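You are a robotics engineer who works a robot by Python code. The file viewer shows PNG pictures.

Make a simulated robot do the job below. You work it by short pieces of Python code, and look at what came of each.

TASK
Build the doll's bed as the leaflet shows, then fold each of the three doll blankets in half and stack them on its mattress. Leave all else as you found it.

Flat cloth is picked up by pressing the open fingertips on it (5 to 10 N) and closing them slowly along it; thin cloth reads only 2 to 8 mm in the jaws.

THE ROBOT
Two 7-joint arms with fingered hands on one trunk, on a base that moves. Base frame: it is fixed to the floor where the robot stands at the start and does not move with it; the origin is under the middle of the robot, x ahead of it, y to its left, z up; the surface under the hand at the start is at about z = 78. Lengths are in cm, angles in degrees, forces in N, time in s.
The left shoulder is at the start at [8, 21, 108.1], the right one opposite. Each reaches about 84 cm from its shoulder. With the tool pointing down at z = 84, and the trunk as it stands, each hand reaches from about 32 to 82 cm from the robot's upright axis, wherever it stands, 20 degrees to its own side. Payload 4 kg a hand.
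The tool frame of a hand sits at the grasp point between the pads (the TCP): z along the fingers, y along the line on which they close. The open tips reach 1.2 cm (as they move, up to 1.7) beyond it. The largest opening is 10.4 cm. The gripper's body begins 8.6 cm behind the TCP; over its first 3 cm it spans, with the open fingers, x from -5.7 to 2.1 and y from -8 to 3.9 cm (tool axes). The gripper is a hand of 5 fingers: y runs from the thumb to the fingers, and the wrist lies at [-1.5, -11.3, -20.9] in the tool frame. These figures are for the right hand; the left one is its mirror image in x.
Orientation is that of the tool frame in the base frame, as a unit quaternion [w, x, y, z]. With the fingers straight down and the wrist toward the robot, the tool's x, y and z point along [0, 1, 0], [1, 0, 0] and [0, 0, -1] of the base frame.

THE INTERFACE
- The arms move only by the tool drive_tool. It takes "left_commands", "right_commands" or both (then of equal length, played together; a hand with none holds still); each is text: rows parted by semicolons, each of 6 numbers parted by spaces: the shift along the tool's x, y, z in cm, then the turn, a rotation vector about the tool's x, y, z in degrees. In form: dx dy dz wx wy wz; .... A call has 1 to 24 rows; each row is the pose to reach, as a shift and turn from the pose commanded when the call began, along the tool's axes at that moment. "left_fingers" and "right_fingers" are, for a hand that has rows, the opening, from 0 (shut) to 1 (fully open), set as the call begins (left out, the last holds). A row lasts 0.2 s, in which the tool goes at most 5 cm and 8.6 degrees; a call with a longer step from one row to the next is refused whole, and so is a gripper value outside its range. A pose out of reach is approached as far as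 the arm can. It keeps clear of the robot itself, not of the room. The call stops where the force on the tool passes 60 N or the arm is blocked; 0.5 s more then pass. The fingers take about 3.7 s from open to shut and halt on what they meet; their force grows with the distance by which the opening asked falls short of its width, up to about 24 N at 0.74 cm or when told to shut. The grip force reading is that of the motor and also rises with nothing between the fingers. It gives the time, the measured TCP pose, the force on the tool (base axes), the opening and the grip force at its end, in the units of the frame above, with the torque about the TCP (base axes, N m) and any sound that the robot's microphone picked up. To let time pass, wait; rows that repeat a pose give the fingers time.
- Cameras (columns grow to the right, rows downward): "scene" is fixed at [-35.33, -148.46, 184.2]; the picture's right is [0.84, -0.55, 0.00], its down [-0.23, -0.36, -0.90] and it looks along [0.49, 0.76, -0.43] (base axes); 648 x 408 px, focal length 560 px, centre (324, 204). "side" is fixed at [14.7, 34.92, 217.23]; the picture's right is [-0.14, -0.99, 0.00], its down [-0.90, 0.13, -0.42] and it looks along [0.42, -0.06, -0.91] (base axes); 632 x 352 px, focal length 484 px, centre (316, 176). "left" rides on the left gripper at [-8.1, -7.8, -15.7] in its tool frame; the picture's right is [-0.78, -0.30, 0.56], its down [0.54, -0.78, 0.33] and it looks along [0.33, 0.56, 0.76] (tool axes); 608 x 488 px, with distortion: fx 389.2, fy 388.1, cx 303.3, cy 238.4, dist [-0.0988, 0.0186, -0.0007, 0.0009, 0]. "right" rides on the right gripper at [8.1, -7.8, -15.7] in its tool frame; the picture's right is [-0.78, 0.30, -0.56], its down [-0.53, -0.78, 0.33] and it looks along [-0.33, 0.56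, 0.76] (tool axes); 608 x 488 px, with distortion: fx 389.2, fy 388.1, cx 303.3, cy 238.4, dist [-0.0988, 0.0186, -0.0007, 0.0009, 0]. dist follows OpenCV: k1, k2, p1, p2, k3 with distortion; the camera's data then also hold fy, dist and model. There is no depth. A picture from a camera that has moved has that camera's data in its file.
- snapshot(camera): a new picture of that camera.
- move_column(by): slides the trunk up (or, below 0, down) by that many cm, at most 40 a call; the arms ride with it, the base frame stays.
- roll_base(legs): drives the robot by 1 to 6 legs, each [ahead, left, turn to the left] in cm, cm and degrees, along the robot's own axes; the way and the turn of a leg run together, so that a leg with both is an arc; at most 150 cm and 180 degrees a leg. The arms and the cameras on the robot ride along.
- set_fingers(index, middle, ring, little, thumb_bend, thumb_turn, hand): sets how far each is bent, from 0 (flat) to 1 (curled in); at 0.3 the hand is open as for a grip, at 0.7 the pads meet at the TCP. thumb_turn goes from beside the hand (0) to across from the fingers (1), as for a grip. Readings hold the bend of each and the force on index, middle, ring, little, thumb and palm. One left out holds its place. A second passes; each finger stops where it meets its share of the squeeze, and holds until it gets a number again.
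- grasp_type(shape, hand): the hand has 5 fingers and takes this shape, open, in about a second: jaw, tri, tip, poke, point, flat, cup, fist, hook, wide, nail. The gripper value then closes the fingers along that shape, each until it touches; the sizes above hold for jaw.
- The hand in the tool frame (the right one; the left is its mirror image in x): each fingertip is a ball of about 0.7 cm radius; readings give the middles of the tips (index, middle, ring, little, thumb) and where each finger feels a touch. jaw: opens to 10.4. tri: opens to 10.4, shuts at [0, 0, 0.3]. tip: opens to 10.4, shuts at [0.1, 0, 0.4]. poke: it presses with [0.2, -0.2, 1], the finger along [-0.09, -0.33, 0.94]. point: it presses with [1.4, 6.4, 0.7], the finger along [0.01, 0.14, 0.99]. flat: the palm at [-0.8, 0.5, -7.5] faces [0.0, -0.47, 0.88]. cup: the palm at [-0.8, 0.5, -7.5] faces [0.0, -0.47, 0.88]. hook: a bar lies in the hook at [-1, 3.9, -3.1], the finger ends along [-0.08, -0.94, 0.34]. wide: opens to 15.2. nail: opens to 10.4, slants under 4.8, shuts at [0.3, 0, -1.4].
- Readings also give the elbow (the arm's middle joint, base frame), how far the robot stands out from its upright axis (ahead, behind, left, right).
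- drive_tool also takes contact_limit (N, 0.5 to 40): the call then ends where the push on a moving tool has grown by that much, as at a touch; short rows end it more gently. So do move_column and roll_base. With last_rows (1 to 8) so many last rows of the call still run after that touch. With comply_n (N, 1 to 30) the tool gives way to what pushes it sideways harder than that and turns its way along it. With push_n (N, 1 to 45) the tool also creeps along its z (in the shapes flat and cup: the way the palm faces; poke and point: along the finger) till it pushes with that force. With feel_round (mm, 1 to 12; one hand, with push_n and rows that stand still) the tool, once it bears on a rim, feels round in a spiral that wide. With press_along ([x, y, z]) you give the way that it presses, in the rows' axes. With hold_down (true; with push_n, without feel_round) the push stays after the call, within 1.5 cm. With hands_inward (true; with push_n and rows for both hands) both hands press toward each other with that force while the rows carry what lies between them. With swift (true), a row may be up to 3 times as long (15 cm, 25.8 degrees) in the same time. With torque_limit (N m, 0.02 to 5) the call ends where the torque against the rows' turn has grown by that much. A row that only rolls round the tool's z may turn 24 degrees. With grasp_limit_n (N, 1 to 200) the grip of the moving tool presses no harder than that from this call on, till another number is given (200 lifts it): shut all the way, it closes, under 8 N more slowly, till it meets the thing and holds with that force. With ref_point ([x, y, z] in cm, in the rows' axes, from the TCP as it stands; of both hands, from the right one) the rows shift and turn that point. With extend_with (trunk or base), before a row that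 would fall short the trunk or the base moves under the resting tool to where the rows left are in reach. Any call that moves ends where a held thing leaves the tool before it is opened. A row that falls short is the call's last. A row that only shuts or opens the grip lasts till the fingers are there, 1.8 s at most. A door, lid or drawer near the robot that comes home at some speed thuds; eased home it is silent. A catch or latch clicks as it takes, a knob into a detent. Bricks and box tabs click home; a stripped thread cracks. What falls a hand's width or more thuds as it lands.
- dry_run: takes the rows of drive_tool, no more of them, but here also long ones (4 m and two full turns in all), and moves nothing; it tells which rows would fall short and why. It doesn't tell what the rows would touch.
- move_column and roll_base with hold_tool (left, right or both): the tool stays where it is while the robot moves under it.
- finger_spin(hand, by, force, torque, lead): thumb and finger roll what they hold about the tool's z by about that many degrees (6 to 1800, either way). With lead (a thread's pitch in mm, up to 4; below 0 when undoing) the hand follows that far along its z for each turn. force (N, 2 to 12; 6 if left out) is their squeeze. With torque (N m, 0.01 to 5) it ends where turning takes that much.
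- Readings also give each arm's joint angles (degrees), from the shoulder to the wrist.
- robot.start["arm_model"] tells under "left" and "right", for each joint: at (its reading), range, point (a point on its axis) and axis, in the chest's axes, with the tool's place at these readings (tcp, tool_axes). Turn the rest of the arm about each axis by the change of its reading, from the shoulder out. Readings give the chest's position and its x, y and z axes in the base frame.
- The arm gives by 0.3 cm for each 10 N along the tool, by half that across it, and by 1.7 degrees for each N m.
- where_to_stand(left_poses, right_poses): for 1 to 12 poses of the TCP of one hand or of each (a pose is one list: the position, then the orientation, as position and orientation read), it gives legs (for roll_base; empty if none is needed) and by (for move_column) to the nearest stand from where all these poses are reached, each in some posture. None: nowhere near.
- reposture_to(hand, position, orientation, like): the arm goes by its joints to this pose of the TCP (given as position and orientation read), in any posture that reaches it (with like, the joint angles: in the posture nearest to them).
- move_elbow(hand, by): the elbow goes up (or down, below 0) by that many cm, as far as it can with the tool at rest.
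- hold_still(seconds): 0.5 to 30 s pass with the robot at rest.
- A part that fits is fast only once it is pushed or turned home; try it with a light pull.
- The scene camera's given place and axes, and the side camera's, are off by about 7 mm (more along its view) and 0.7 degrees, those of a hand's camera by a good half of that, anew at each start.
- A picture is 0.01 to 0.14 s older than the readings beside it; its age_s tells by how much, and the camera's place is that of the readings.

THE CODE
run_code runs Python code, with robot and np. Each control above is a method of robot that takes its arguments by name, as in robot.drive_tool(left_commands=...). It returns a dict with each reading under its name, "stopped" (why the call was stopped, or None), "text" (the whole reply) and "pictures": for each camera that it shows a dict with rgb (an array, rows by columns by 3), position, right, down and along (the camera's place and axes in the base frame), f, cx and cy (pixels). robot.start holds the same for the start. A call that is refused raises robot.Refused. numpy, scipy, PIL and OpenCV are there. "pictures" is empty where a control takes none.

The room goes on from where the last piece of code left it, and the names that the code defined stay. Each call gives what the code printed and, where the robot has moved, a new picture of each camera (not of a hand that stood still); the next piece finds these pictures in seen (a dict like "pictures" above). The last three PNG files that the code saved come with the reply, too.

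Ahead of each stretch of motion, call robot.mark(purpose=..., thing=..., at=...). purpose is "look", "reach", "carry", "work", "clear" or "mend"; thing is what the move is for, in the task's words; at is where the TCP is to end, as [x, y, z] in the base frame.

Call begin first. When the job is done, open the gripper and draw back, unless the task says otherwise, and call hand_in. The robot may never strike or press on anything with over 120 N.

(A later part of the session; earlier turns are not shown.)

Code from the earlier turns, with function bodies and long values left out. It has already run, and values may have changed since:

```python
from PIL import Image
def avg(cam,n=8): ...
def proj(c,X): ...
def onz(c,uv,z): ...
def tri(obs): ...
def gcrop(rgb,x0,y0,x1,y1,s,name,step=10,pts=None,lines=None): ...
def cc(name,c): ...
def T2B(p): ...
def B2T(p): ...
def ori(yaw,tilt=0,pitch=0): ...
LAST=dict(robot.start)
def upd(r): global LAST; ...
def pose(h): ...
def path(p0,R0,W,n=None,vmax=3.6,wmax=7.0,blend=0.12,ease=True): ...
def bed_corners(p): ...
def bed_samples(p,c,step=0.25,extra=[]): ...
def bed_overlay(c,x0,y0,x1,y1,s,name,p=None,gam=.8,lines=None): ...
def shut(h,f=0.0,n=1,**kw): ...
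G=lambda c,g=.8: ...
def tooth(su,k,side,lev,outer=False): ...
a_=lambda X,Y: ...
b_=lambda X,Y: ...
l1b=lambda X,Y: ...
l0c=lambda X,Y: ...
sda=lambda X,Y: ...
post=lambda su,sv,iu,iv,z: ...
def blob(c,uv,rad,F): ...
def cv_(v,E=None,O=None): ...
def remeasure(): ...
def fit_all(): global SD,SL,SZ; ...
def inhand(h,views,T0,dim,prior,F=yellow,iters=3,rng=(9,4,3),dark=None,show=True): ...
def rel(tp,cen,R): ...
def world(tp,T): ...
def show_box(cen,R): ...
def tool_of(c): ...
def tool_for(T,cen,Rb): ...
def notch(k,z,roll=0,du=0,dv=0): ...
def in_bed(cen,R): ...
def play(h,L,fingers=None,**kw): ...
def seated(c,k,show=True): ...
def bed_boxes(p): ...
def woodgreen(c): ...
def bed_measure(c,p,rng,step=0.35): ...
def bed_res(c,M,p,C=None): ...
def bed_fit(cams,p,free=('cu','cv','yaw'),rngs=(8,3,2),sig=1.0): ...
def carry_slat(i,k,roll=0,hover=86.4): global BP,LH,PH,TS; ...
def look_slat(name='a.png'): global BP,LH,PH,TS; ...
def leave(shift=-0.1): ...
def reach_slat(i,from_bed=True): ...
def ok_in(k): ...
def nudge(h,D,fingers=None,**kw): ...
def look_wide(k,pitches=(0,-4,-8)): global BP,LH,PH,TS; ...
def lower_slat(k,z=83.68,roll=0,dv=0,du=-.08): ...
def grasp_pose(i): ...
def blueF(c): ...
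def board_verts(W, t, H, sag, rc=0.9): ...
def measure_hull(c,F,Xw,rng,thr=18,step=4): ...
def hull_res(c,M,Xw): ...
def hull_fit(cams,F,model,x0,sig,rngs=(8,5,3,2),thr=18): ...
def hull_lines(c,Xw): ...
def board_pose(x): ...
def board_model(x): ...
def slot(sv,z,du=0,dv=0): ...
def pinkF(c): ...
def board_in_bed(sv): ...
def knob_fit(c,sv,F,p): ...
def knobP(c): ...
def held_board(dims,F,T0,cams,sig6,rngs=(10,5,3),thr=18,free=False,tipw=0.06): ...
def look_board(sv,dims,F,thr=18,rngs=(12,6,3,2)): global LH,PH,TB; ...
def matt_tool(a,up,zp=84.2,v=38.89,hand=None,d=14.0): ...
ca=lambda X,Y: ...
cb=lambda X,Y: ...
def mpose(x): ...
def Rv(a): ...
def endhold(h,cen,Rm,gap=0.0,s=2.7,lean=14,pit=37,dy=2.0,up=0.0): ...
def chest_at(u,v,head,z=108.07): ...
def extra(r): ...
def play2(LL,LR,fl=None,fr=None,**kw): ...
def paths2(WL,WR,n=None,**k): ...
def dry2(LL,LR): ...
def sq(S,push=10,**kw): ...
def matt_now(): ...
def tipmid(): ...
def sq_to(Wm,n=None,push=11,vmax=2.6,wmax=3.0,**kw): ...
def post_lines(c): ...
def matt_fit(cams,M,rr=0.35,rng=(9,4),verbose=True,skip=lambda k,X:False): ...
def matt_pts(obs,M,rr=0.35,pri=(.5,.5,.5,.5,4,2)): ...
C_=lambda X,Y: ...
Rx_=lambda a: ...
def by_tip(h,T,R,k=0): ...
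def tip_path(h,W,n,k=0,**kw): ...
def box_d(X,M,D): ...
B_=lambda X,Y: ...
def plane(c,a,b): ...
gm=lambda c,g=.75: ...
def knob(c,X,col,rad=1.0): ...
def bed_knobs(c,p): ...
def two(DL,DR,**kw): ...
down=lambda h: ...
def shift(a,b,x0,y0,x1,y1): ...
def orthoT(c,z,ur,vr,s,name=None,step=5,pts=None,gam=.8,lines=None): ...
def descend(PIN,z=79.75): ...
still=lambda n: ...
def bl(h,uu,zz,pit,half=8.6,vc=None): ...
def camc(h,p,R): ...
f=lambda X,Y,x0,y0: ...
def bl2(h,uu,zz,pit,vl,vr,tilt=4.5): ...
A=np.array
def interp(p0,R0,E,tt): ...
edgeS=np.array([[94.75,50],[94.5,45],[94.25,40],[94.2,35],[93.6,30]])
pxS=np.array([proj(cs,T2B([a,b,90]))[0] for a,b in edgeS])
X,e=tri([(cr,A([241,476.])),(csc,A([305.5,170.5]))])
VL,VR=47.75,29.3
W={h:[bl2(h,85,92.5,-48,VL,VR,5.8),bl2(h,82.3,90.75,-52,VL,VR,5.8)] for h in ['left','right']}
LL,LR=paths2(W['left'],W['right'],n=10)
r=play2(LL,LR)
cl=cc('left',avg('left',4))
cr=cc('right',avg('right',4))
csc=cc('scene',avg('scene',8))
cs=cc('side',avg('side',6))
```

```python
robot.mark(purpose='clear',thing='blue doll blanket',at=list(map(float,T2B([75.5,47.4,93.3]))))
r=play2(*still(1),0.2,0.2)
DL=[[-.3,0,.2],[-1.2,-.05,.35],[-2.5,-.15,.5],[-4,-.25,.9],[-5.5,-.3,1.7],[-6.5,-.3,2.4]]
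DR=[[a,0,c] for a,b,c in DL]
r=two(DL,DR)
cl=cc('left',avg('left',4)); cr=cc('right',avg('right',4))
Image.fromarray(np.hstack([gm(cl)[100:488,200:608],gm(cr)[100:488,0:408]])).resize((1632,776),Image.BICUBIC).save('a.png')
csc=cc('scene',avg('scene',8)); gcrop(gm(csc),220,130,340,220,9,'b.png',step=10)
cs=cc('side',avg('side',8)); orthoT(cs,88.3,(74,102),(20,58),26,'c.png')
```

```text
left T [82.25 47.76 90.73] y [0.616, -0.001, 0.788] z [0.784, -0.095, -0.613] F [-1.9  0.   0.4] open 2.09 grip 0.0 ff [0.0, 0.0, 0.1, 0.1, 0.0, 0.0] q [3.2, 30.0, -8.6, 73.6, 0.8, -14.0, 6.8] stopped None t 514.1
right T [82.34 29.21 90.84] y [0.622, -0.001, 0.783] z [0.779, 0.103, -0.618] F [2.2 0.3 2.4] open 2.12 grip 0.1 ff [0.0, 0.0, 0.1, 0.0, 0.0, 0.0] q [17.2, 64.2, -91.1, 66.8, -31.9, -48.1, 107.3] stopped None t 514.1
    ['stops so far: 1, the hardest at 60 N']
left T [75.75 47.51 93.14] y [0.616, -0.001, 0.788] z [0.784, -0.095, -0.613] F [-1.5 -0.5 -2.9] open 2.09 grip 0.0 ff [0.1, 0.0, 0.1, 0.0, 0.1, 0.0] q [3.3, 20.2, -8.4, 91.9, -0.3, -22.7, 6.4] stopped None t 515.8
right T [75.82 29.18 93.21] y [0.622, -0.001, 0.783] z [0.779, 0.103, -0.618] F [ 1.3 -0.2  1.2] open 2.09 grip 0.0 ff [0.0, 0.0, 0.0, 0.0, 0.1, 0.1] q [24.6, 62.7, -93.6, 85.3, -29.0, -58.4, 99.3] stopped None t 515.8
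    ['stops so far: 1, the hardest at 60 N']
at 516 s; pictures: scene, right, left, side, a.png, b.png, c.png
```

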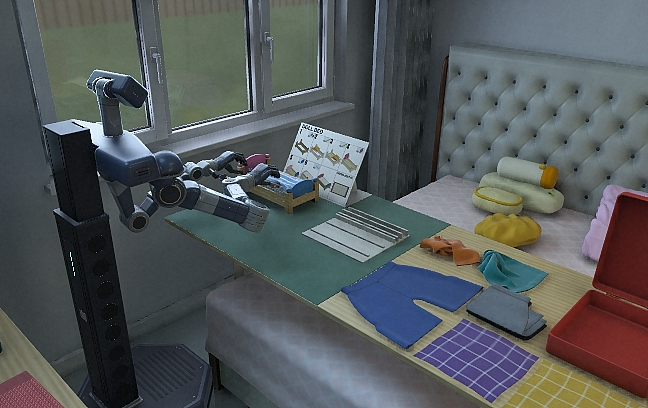

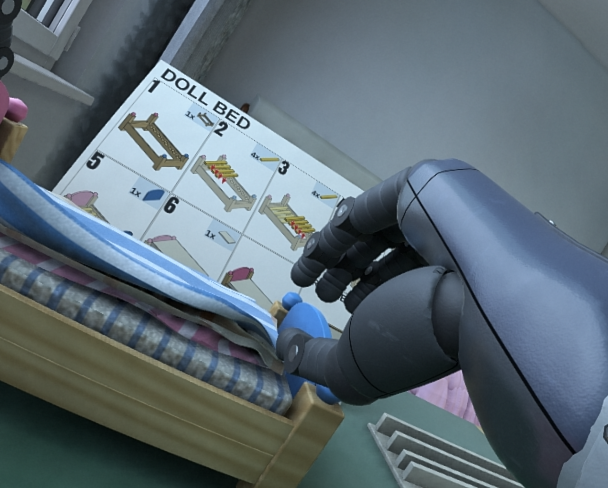

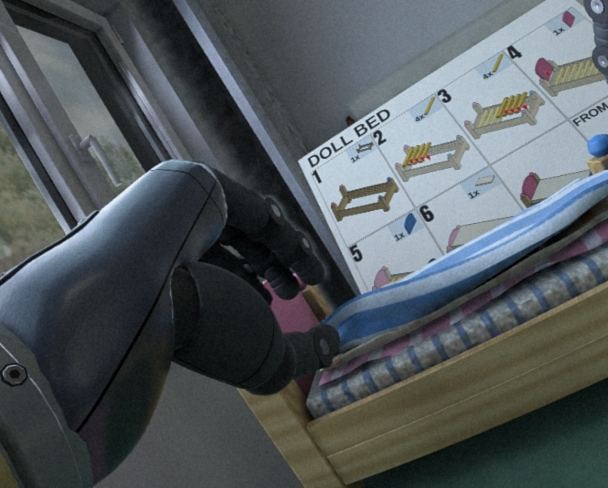

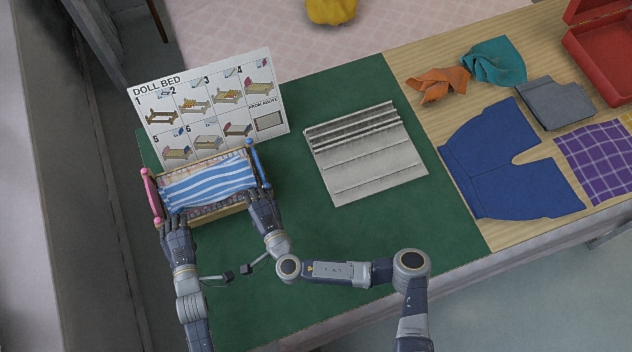

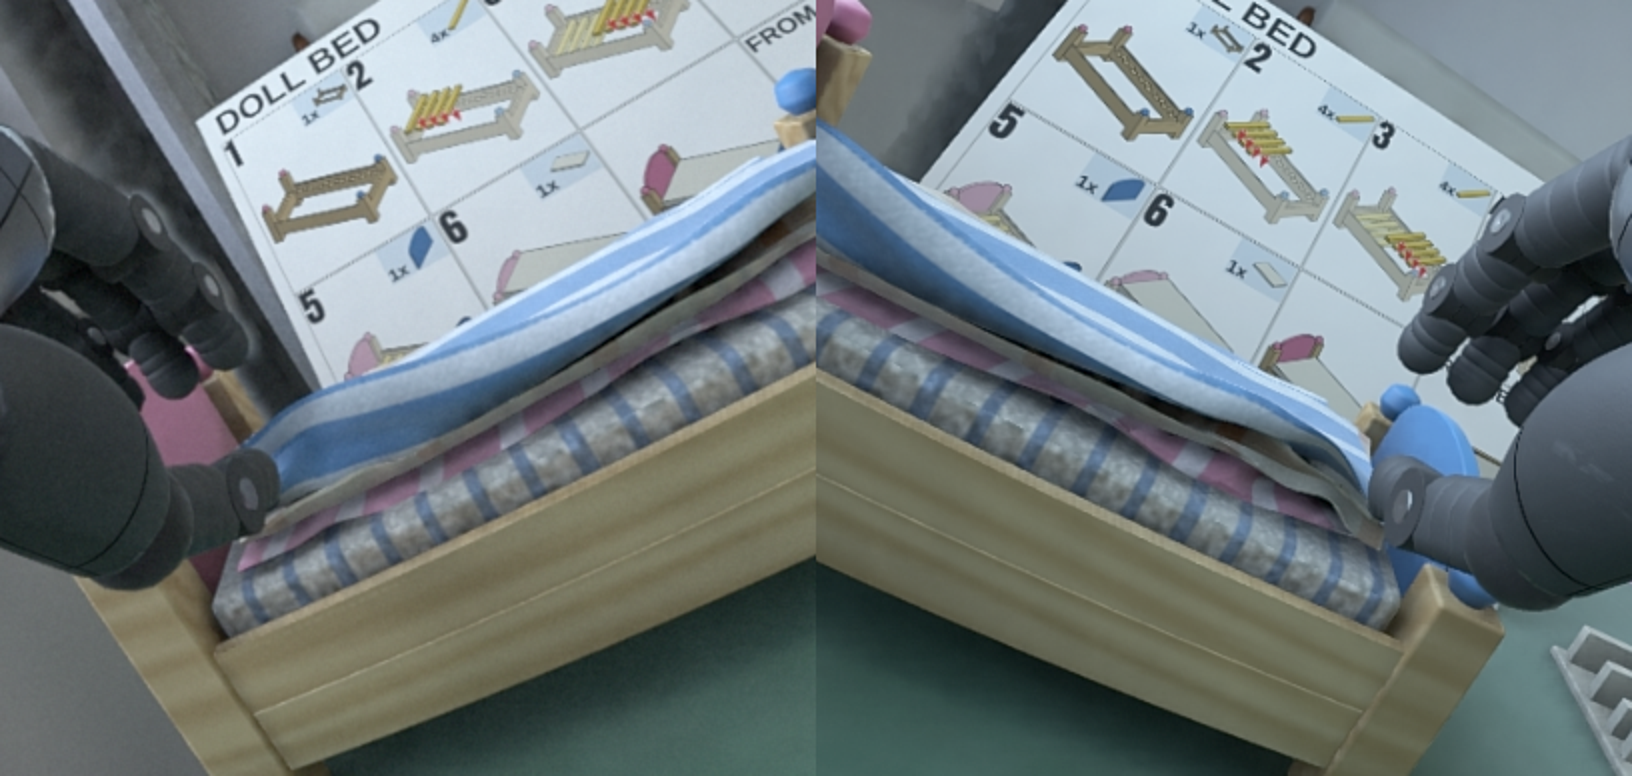

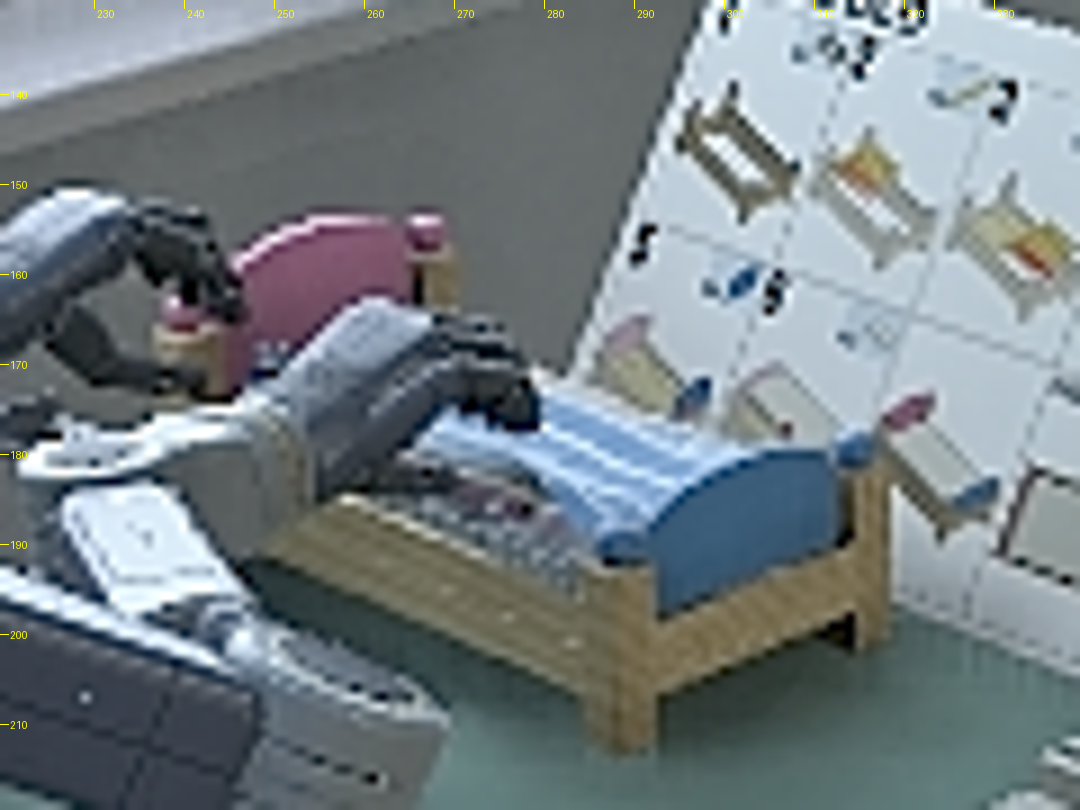

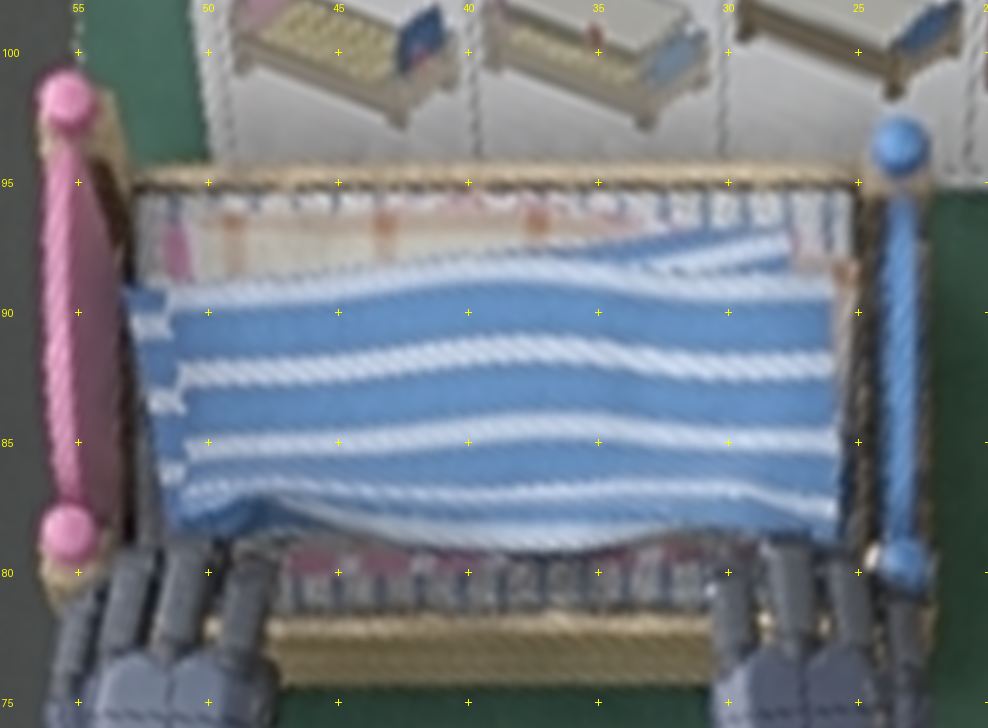

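```python
gcrop(gm(cl,0.65),300,150,608,420,3.6,'a.png',step=10); gcrop(gm(cr,0.7),0,130,320,400,3.6,'b.png',step=10)
# crest line: side camera edge vs hand camera silhouettes
edgeS=np.array([[82.0,51],[82.9,48],[82.6,46],[82.1,43],[81.9,40],[81.9,36],[81.9,33],[81.6,29],[81.4,26]])
pxS=np.array([proj(cs,T2B([a,b,88.3]))[0] for a,b in edgeS])
for cam,px in [(cl,(330,316)),(cl,(352,297)),(cl,(380,288)),(cl,(420,280)),(cl,(470,263)),(cl,(520,240)),(cr,(7,164)),(cr,(60,212)),(cr,(110,250)),(cr,(160,280)),(cr,(215,302)),(cr,(255,320))]:
    best=None
    for z in np.arange(87,93,0.05):
        X=B2T(onz(cam,np.array([px],float),z)[0]); E=np.array([B2T(x) for x in onz(cs,pxS,z)])[::-1]
        d=abs(X[0]-np.interp(X[1],E[:,1],E[:,0]))
        if best is None or d<best[0]: best=(d,X)
    print(px,best[1])
```

```text
(330, 316) [81.49 48.82 90.5 ]
(352, 297) [81.61 46.92 90.9 ]
(380, 288) [81.46 45.03 90.6 ]
(420, 280) [81.3  42.64 89.9 ]
(470, 263) [81.38 39.59 89.35]
(520, 240) [81.52 36.45 89.1 ]
(7, 164) [81.4  46.28 90.9 ]
(60, 212) [81.3  42.56 90.  ]
(110, 250) [81.38 39.18 89.4 ]
(160, 280) [81.53 35.84 89.15]
(215, 302) [81.27 32.33 89.6 ]
(255, 320) [80.94 29.66 89.85]
at 516 s; pictures: a.png, b.png
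```

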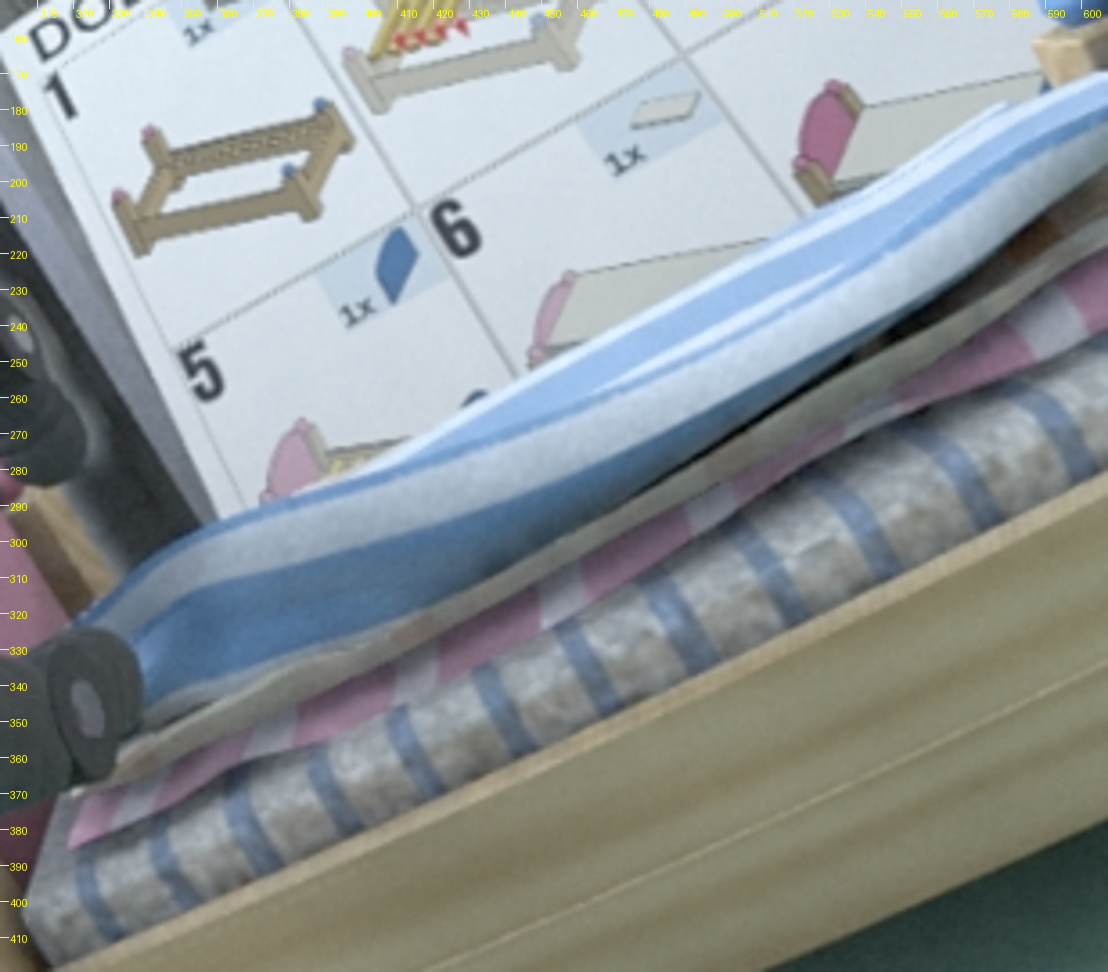

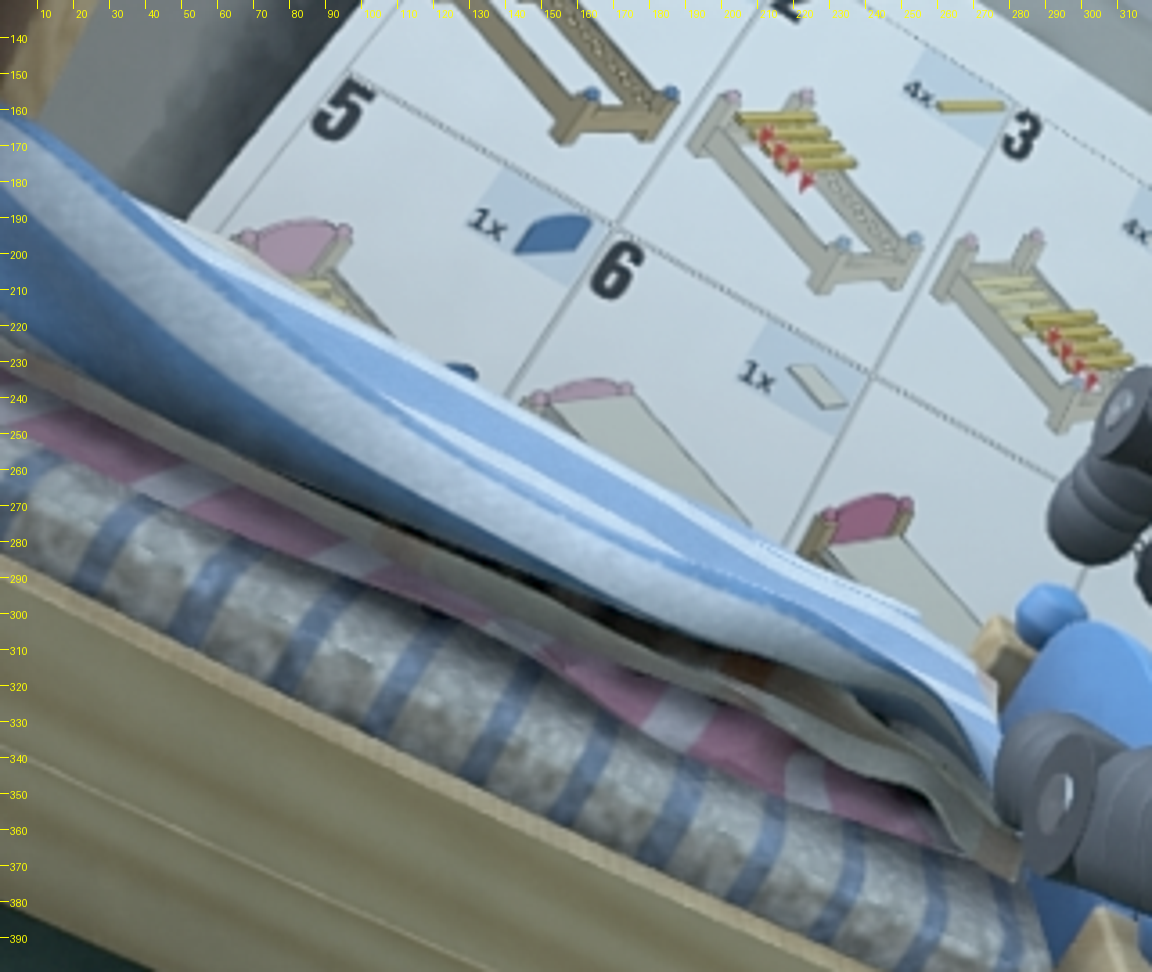

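```python
robot.mark(purpose='work',thing='blue doll blanket (pat the fold flat)',at=list(map(float,T2B([81.9,47.0,90.9]))))
p0,R0=pose('left')
L=path(p0,R0,[(T2B([80,47.1,94.2]),R0),(T2B([83.0,46.9,93.7]),R0)],n=5)
L+=[(T2B([u_,46.9,z_]),R0) for u_,z_ in [(82.9,93.1),(82.55,92.4),(82.2,91.7),(81.95,91.15),(81.85,90.85),(81.85,90.8),(81.85,90.8),(81.85,91.3),(81.8,92.3),(81.5,93.4),(80.3,94.3),(78.3,94.8),(76.6,95.0),(76,95.05)]]
r=play('left',L)
cl=cc('left',avg('left',4)); cr=cc('right',avg('right',4))
Image.fromarray(np.hstack([gm(cl,.65)[100:488,200:608],gm(cr)[100:488,0:408]])).resize((1632,776),Image.BICUBIC).save('a.png')
cs=cc('side',avg('side',8)); orthoT(cs,88.3,(74,102),(20,58),26,'c.png')
```

```text
left T [76.   46.88 95.05] y [0.616, -0.001, 0.788] z [0.784, -0.095, -0.613] F [-1.5 -1.1 -1.6] open 2.09 grip 0.1 ff [0.1, 0.0, 0.0, 0.1, 0.1, 0.0] q [3.3, 22.4, -9.7, 93.1, -2.8, -26.0, 9.5] stopped None t 519.9
    ['stops so far: 1, the hardest at 60 N']
at 520 s; pictures: scene, left, side, a.png, c.png
```

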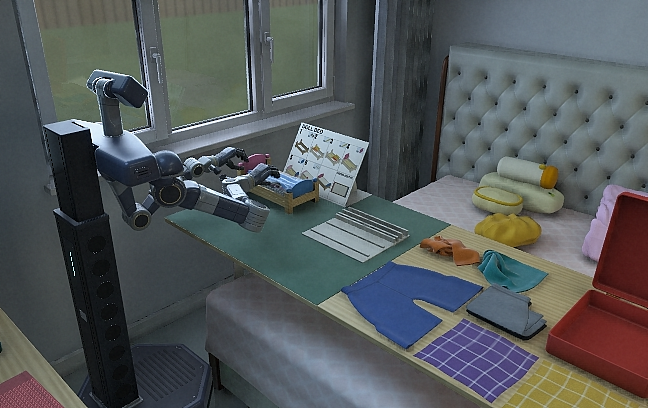

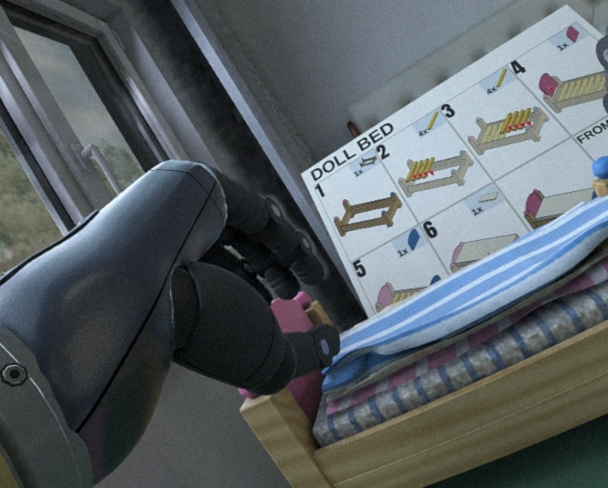

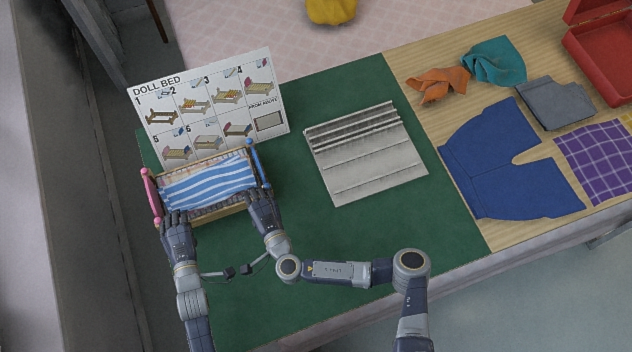

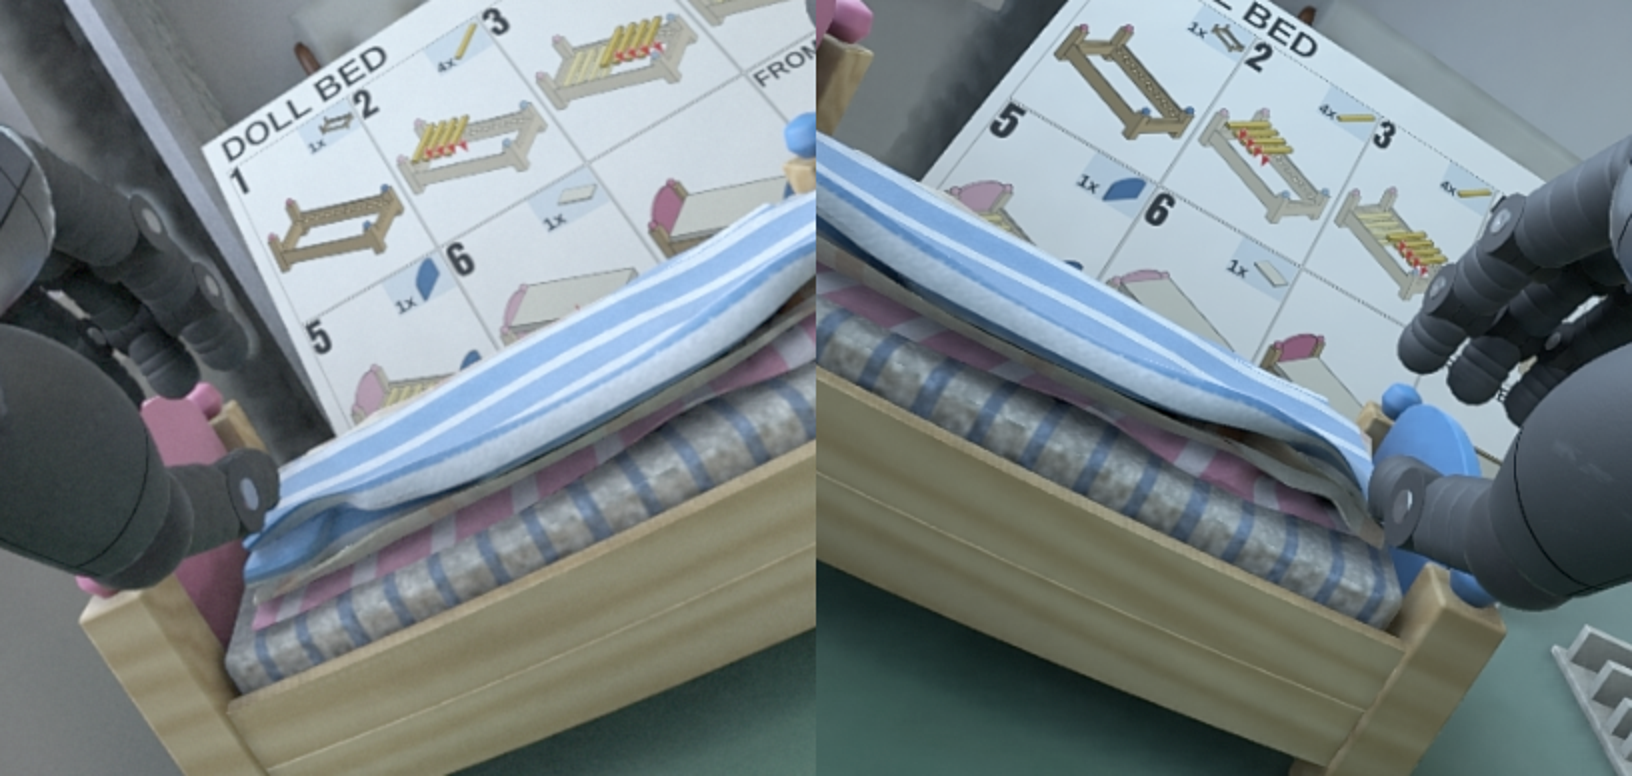

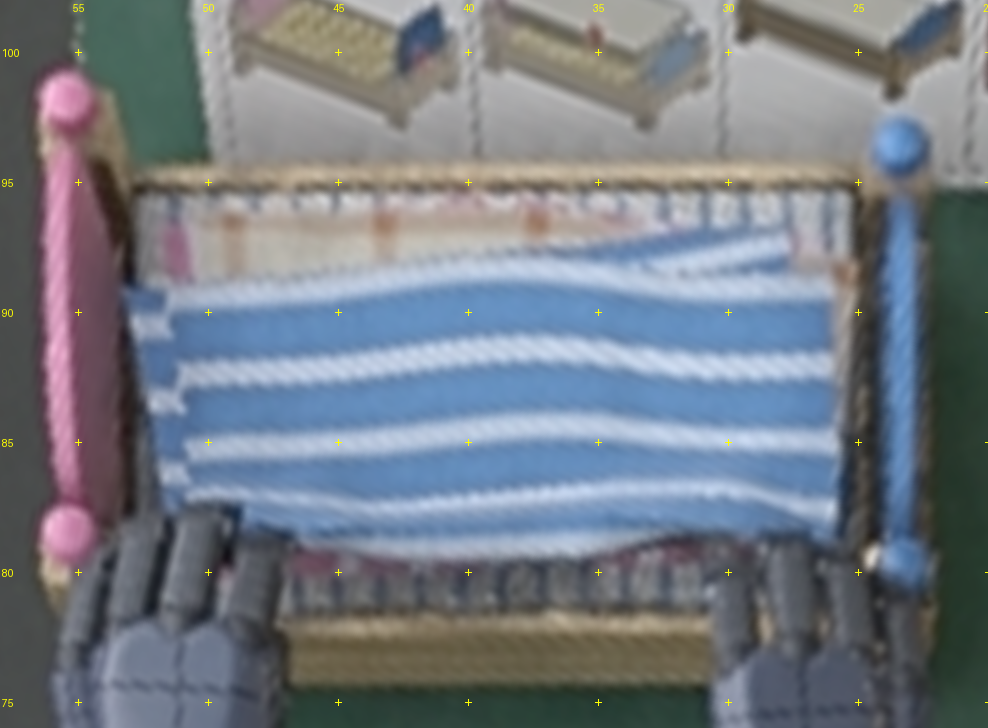

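```python
W={'left':[(T2B([62,45,104]),ori(0,-4,-28))],'right':[(T2B([62,18,104]),ori(0,4,-28))]}
LL,LR=paths2(W['left'],W['right'],n=9)
r=dry2(LL,LR)
if 'every row is in reach' in r['text']:
    robot.mark(purpose='clear',thing="doll's bed with the stacked blankets",at=list(map(float,T2B([62,45,104]))))
    r=play2(LL,LR,1.0,1.0)
    r=upd(robot.hold_still(seconds=2.0))
    print([B2T(LAST[h+'_elbow']) for h in ['left','right']],LAST['left_opening'],LAST['right_opening'])
    cs=cc('side',avg('side',12)); orthoT(cs,88.0,(74,102),(20,58),26,'c.png')
    csc=cc('scene',avg('scene',12)); gcrop(gm(csc),220,130,340,220,9,'b.png',step=0)
    cl=cc('left',avg('left',6)); cr=cc('right',avg('right',6))
    Image.fromarray(np.hstack([gm(cl,.65),gm(cr)])).resize((1824,732),Image.BICUBIC).save('a.png')
```

```text
every row is in reach
left fingertips at the last pose, as now bent (base frame): [[52.1, 57.6, 104.5], [51.9, 59.3, 104.4], [51.4, 60.8, 104.7], [50.7, 62.3, 105.7], [48.9, 57.5, 102.8]]
right fingertips at the last pose, as now bent (base frame): [[57.8, 32.5, 104.4], [58.3, 30.8, 104.4], [58.6, 29.2, 104.6], [58.5, 27.5, 105.6], [54.8, 31.2, 102.8]]
left T [ 62.06  45.09 103.99] y [0.884, -0.002, 0.468] z [0.466, -0.072, -0.882] F [ 0.1  0.3 -0.6] open 9.69 grip 0.1 ff [0.0, 0.1, 0.1, 0.0, 0.0, 0.0] q [-2.0, 39.5, -9.9, 121.0, -2.7, -95.5, 12.0] stopped None t 522.8
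right T [ 61.96  17.98 104.  ] y [0.881, 0.0, 0.473] z [0.472, 0.071, -0.879] F [ 1.4  1.2 -0.1] open 10.15 grip 0.1 ff [0.1, 0.1, 0.0, 0.0, 0.1, 0.1] q [49.9, 83.8, -75.5, 121.7, 32.6, -77.4, 70.0] stopped None t 522.8
    ['stops so far: 1, the hardest at 60 N']
[array([34.39, 52.73, 88.4 ]), array([ 34.57, -12.98, 109.  ])] 9.69 10.15
at 528 s; pictures: scene, right, left, side, c.png, b.png, a.png
```

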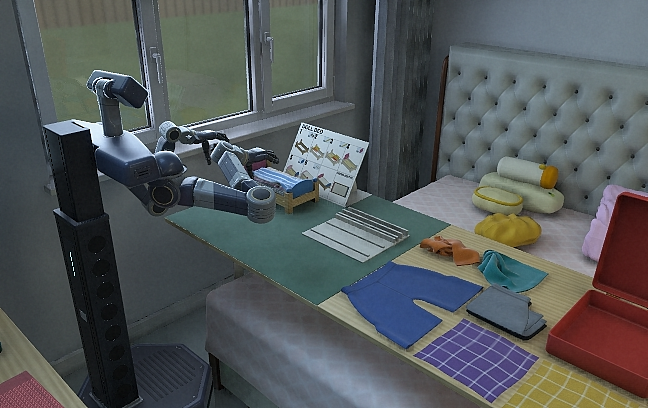

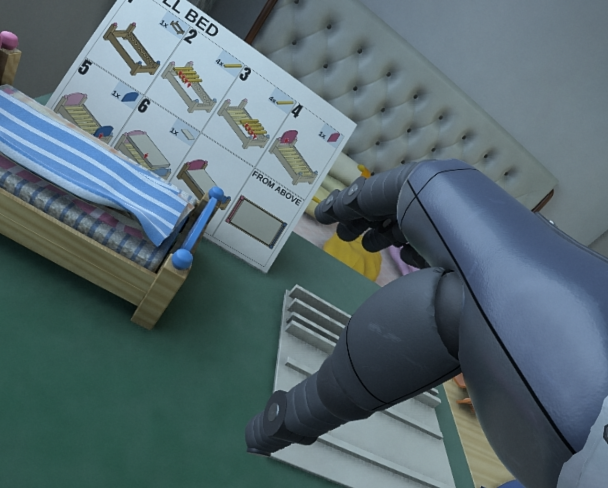

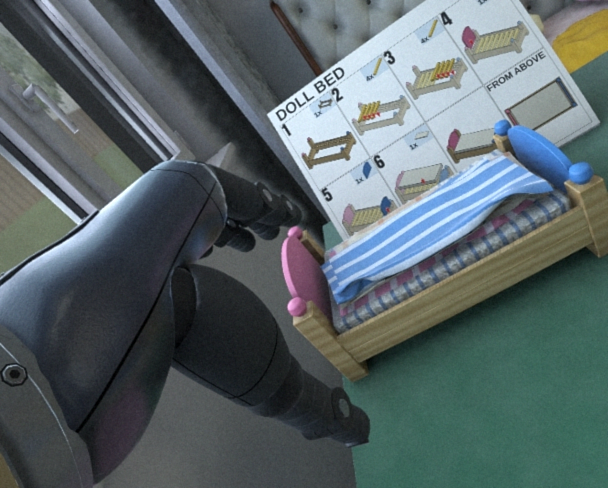

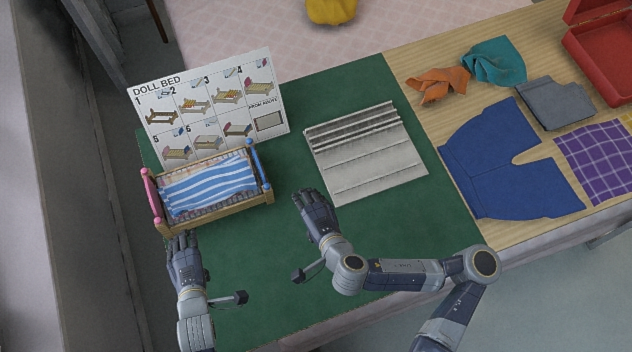

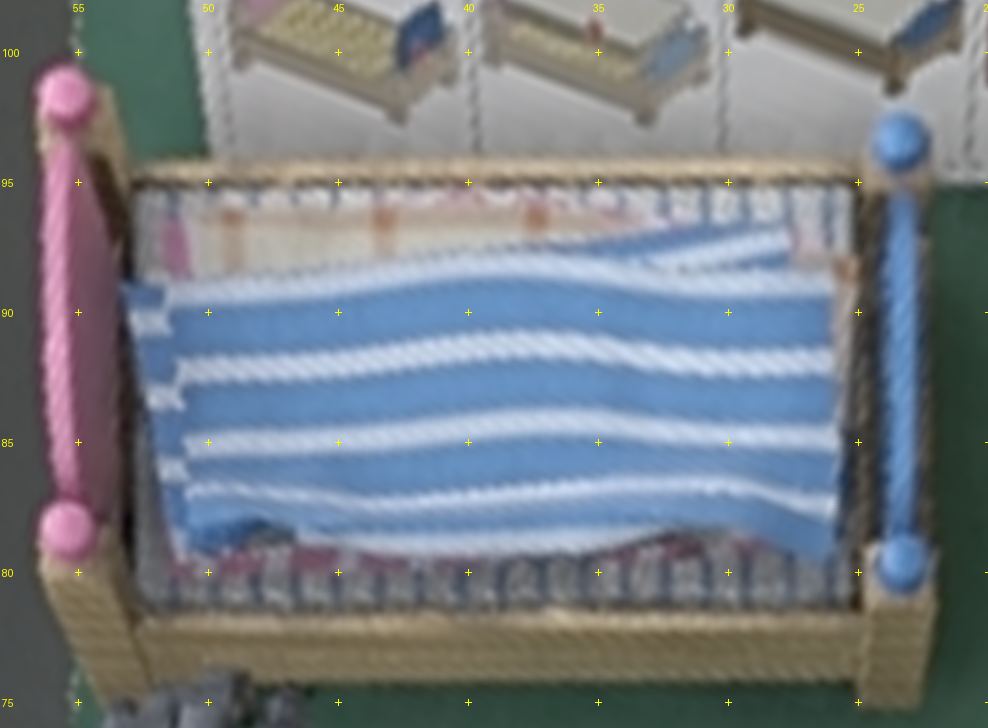

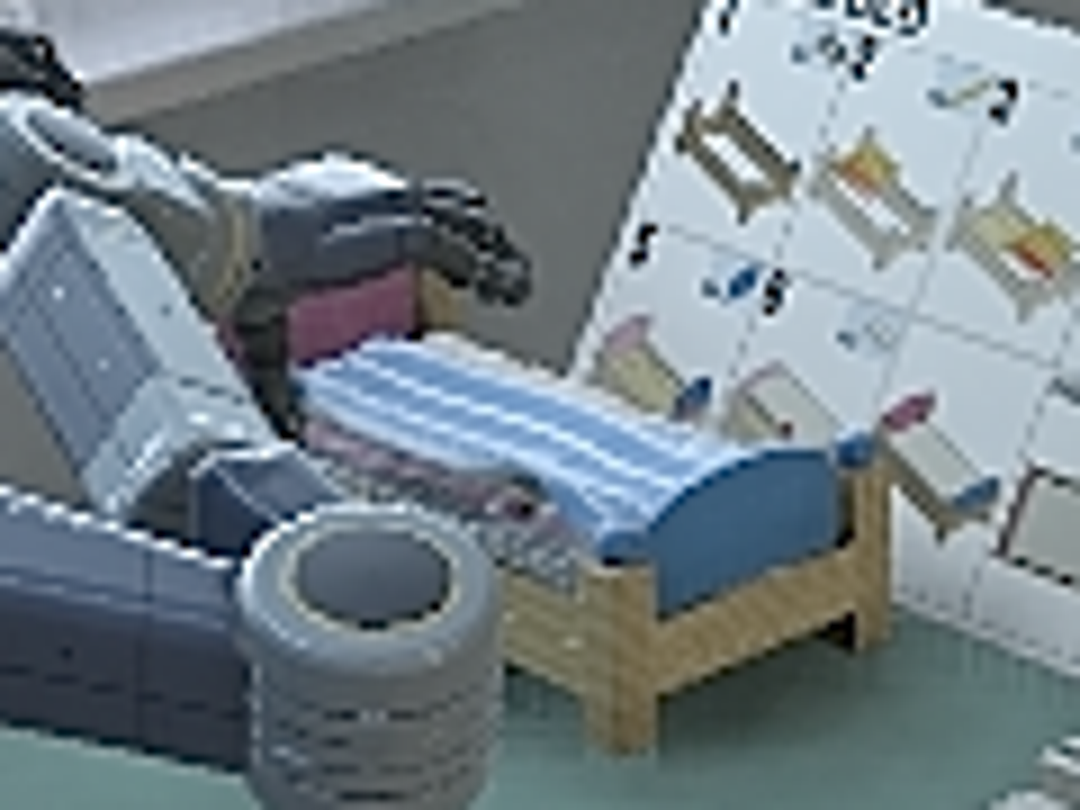

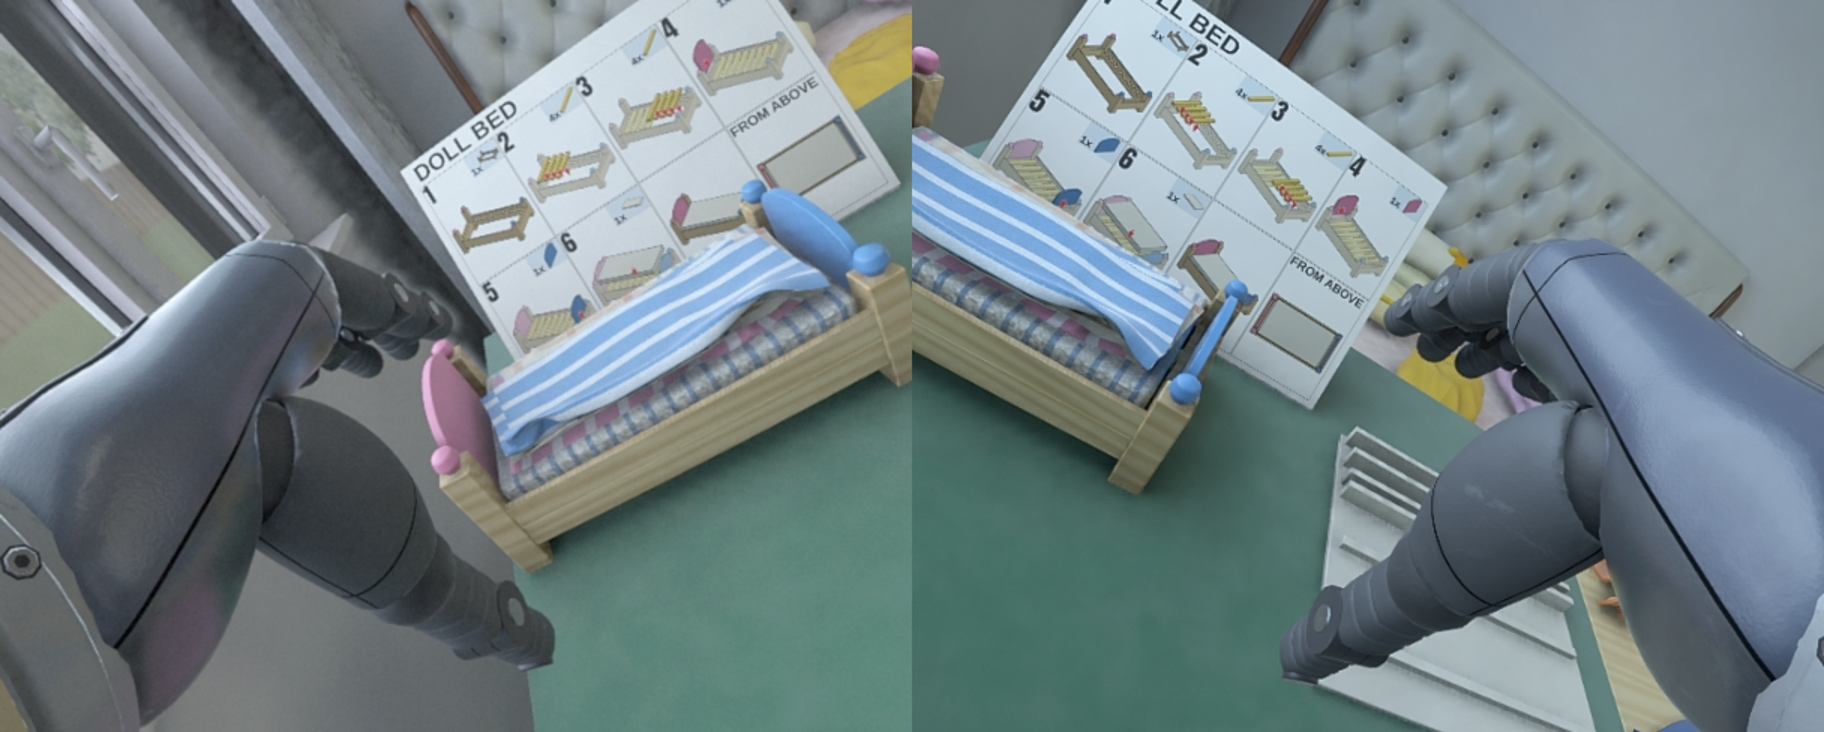

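```python
a0=robot.start['pictures']['side']['rgb']; a1=cs['rgb']
b0=robot.start['pictures']['scene']['rgb']; b1=csc['rgb']
Image.fromarray(np.vstack([a0,a1])).resize((1264,1408),Image.BICUBIC).save('a.png')
from scipy.ndimage import gaussian_filter
def df(x,y):
    x=gaussian_filter(x.astype(float),(1,1,0)); y=gaussian_filter(y.astype(float),(1,1,0)); y*=np.median(x)/np.median(y)
    return np.clip(np.abs(x-y).max(2)*4,0,255).astype(np.uint8)
d=np.zeros((760,648),np.uint8); d[:352,:632]=df(a0,a1); d[352:]=df(b0,b1)
Image.fromarray(d).resize((1296,1520)).save('b.png')
gcrop(gm(cl,.65),270,100,608,390,3.6,'c.png',step=0)
```

```text
at 528 s; pictures: a.png, b.png, c.png
```

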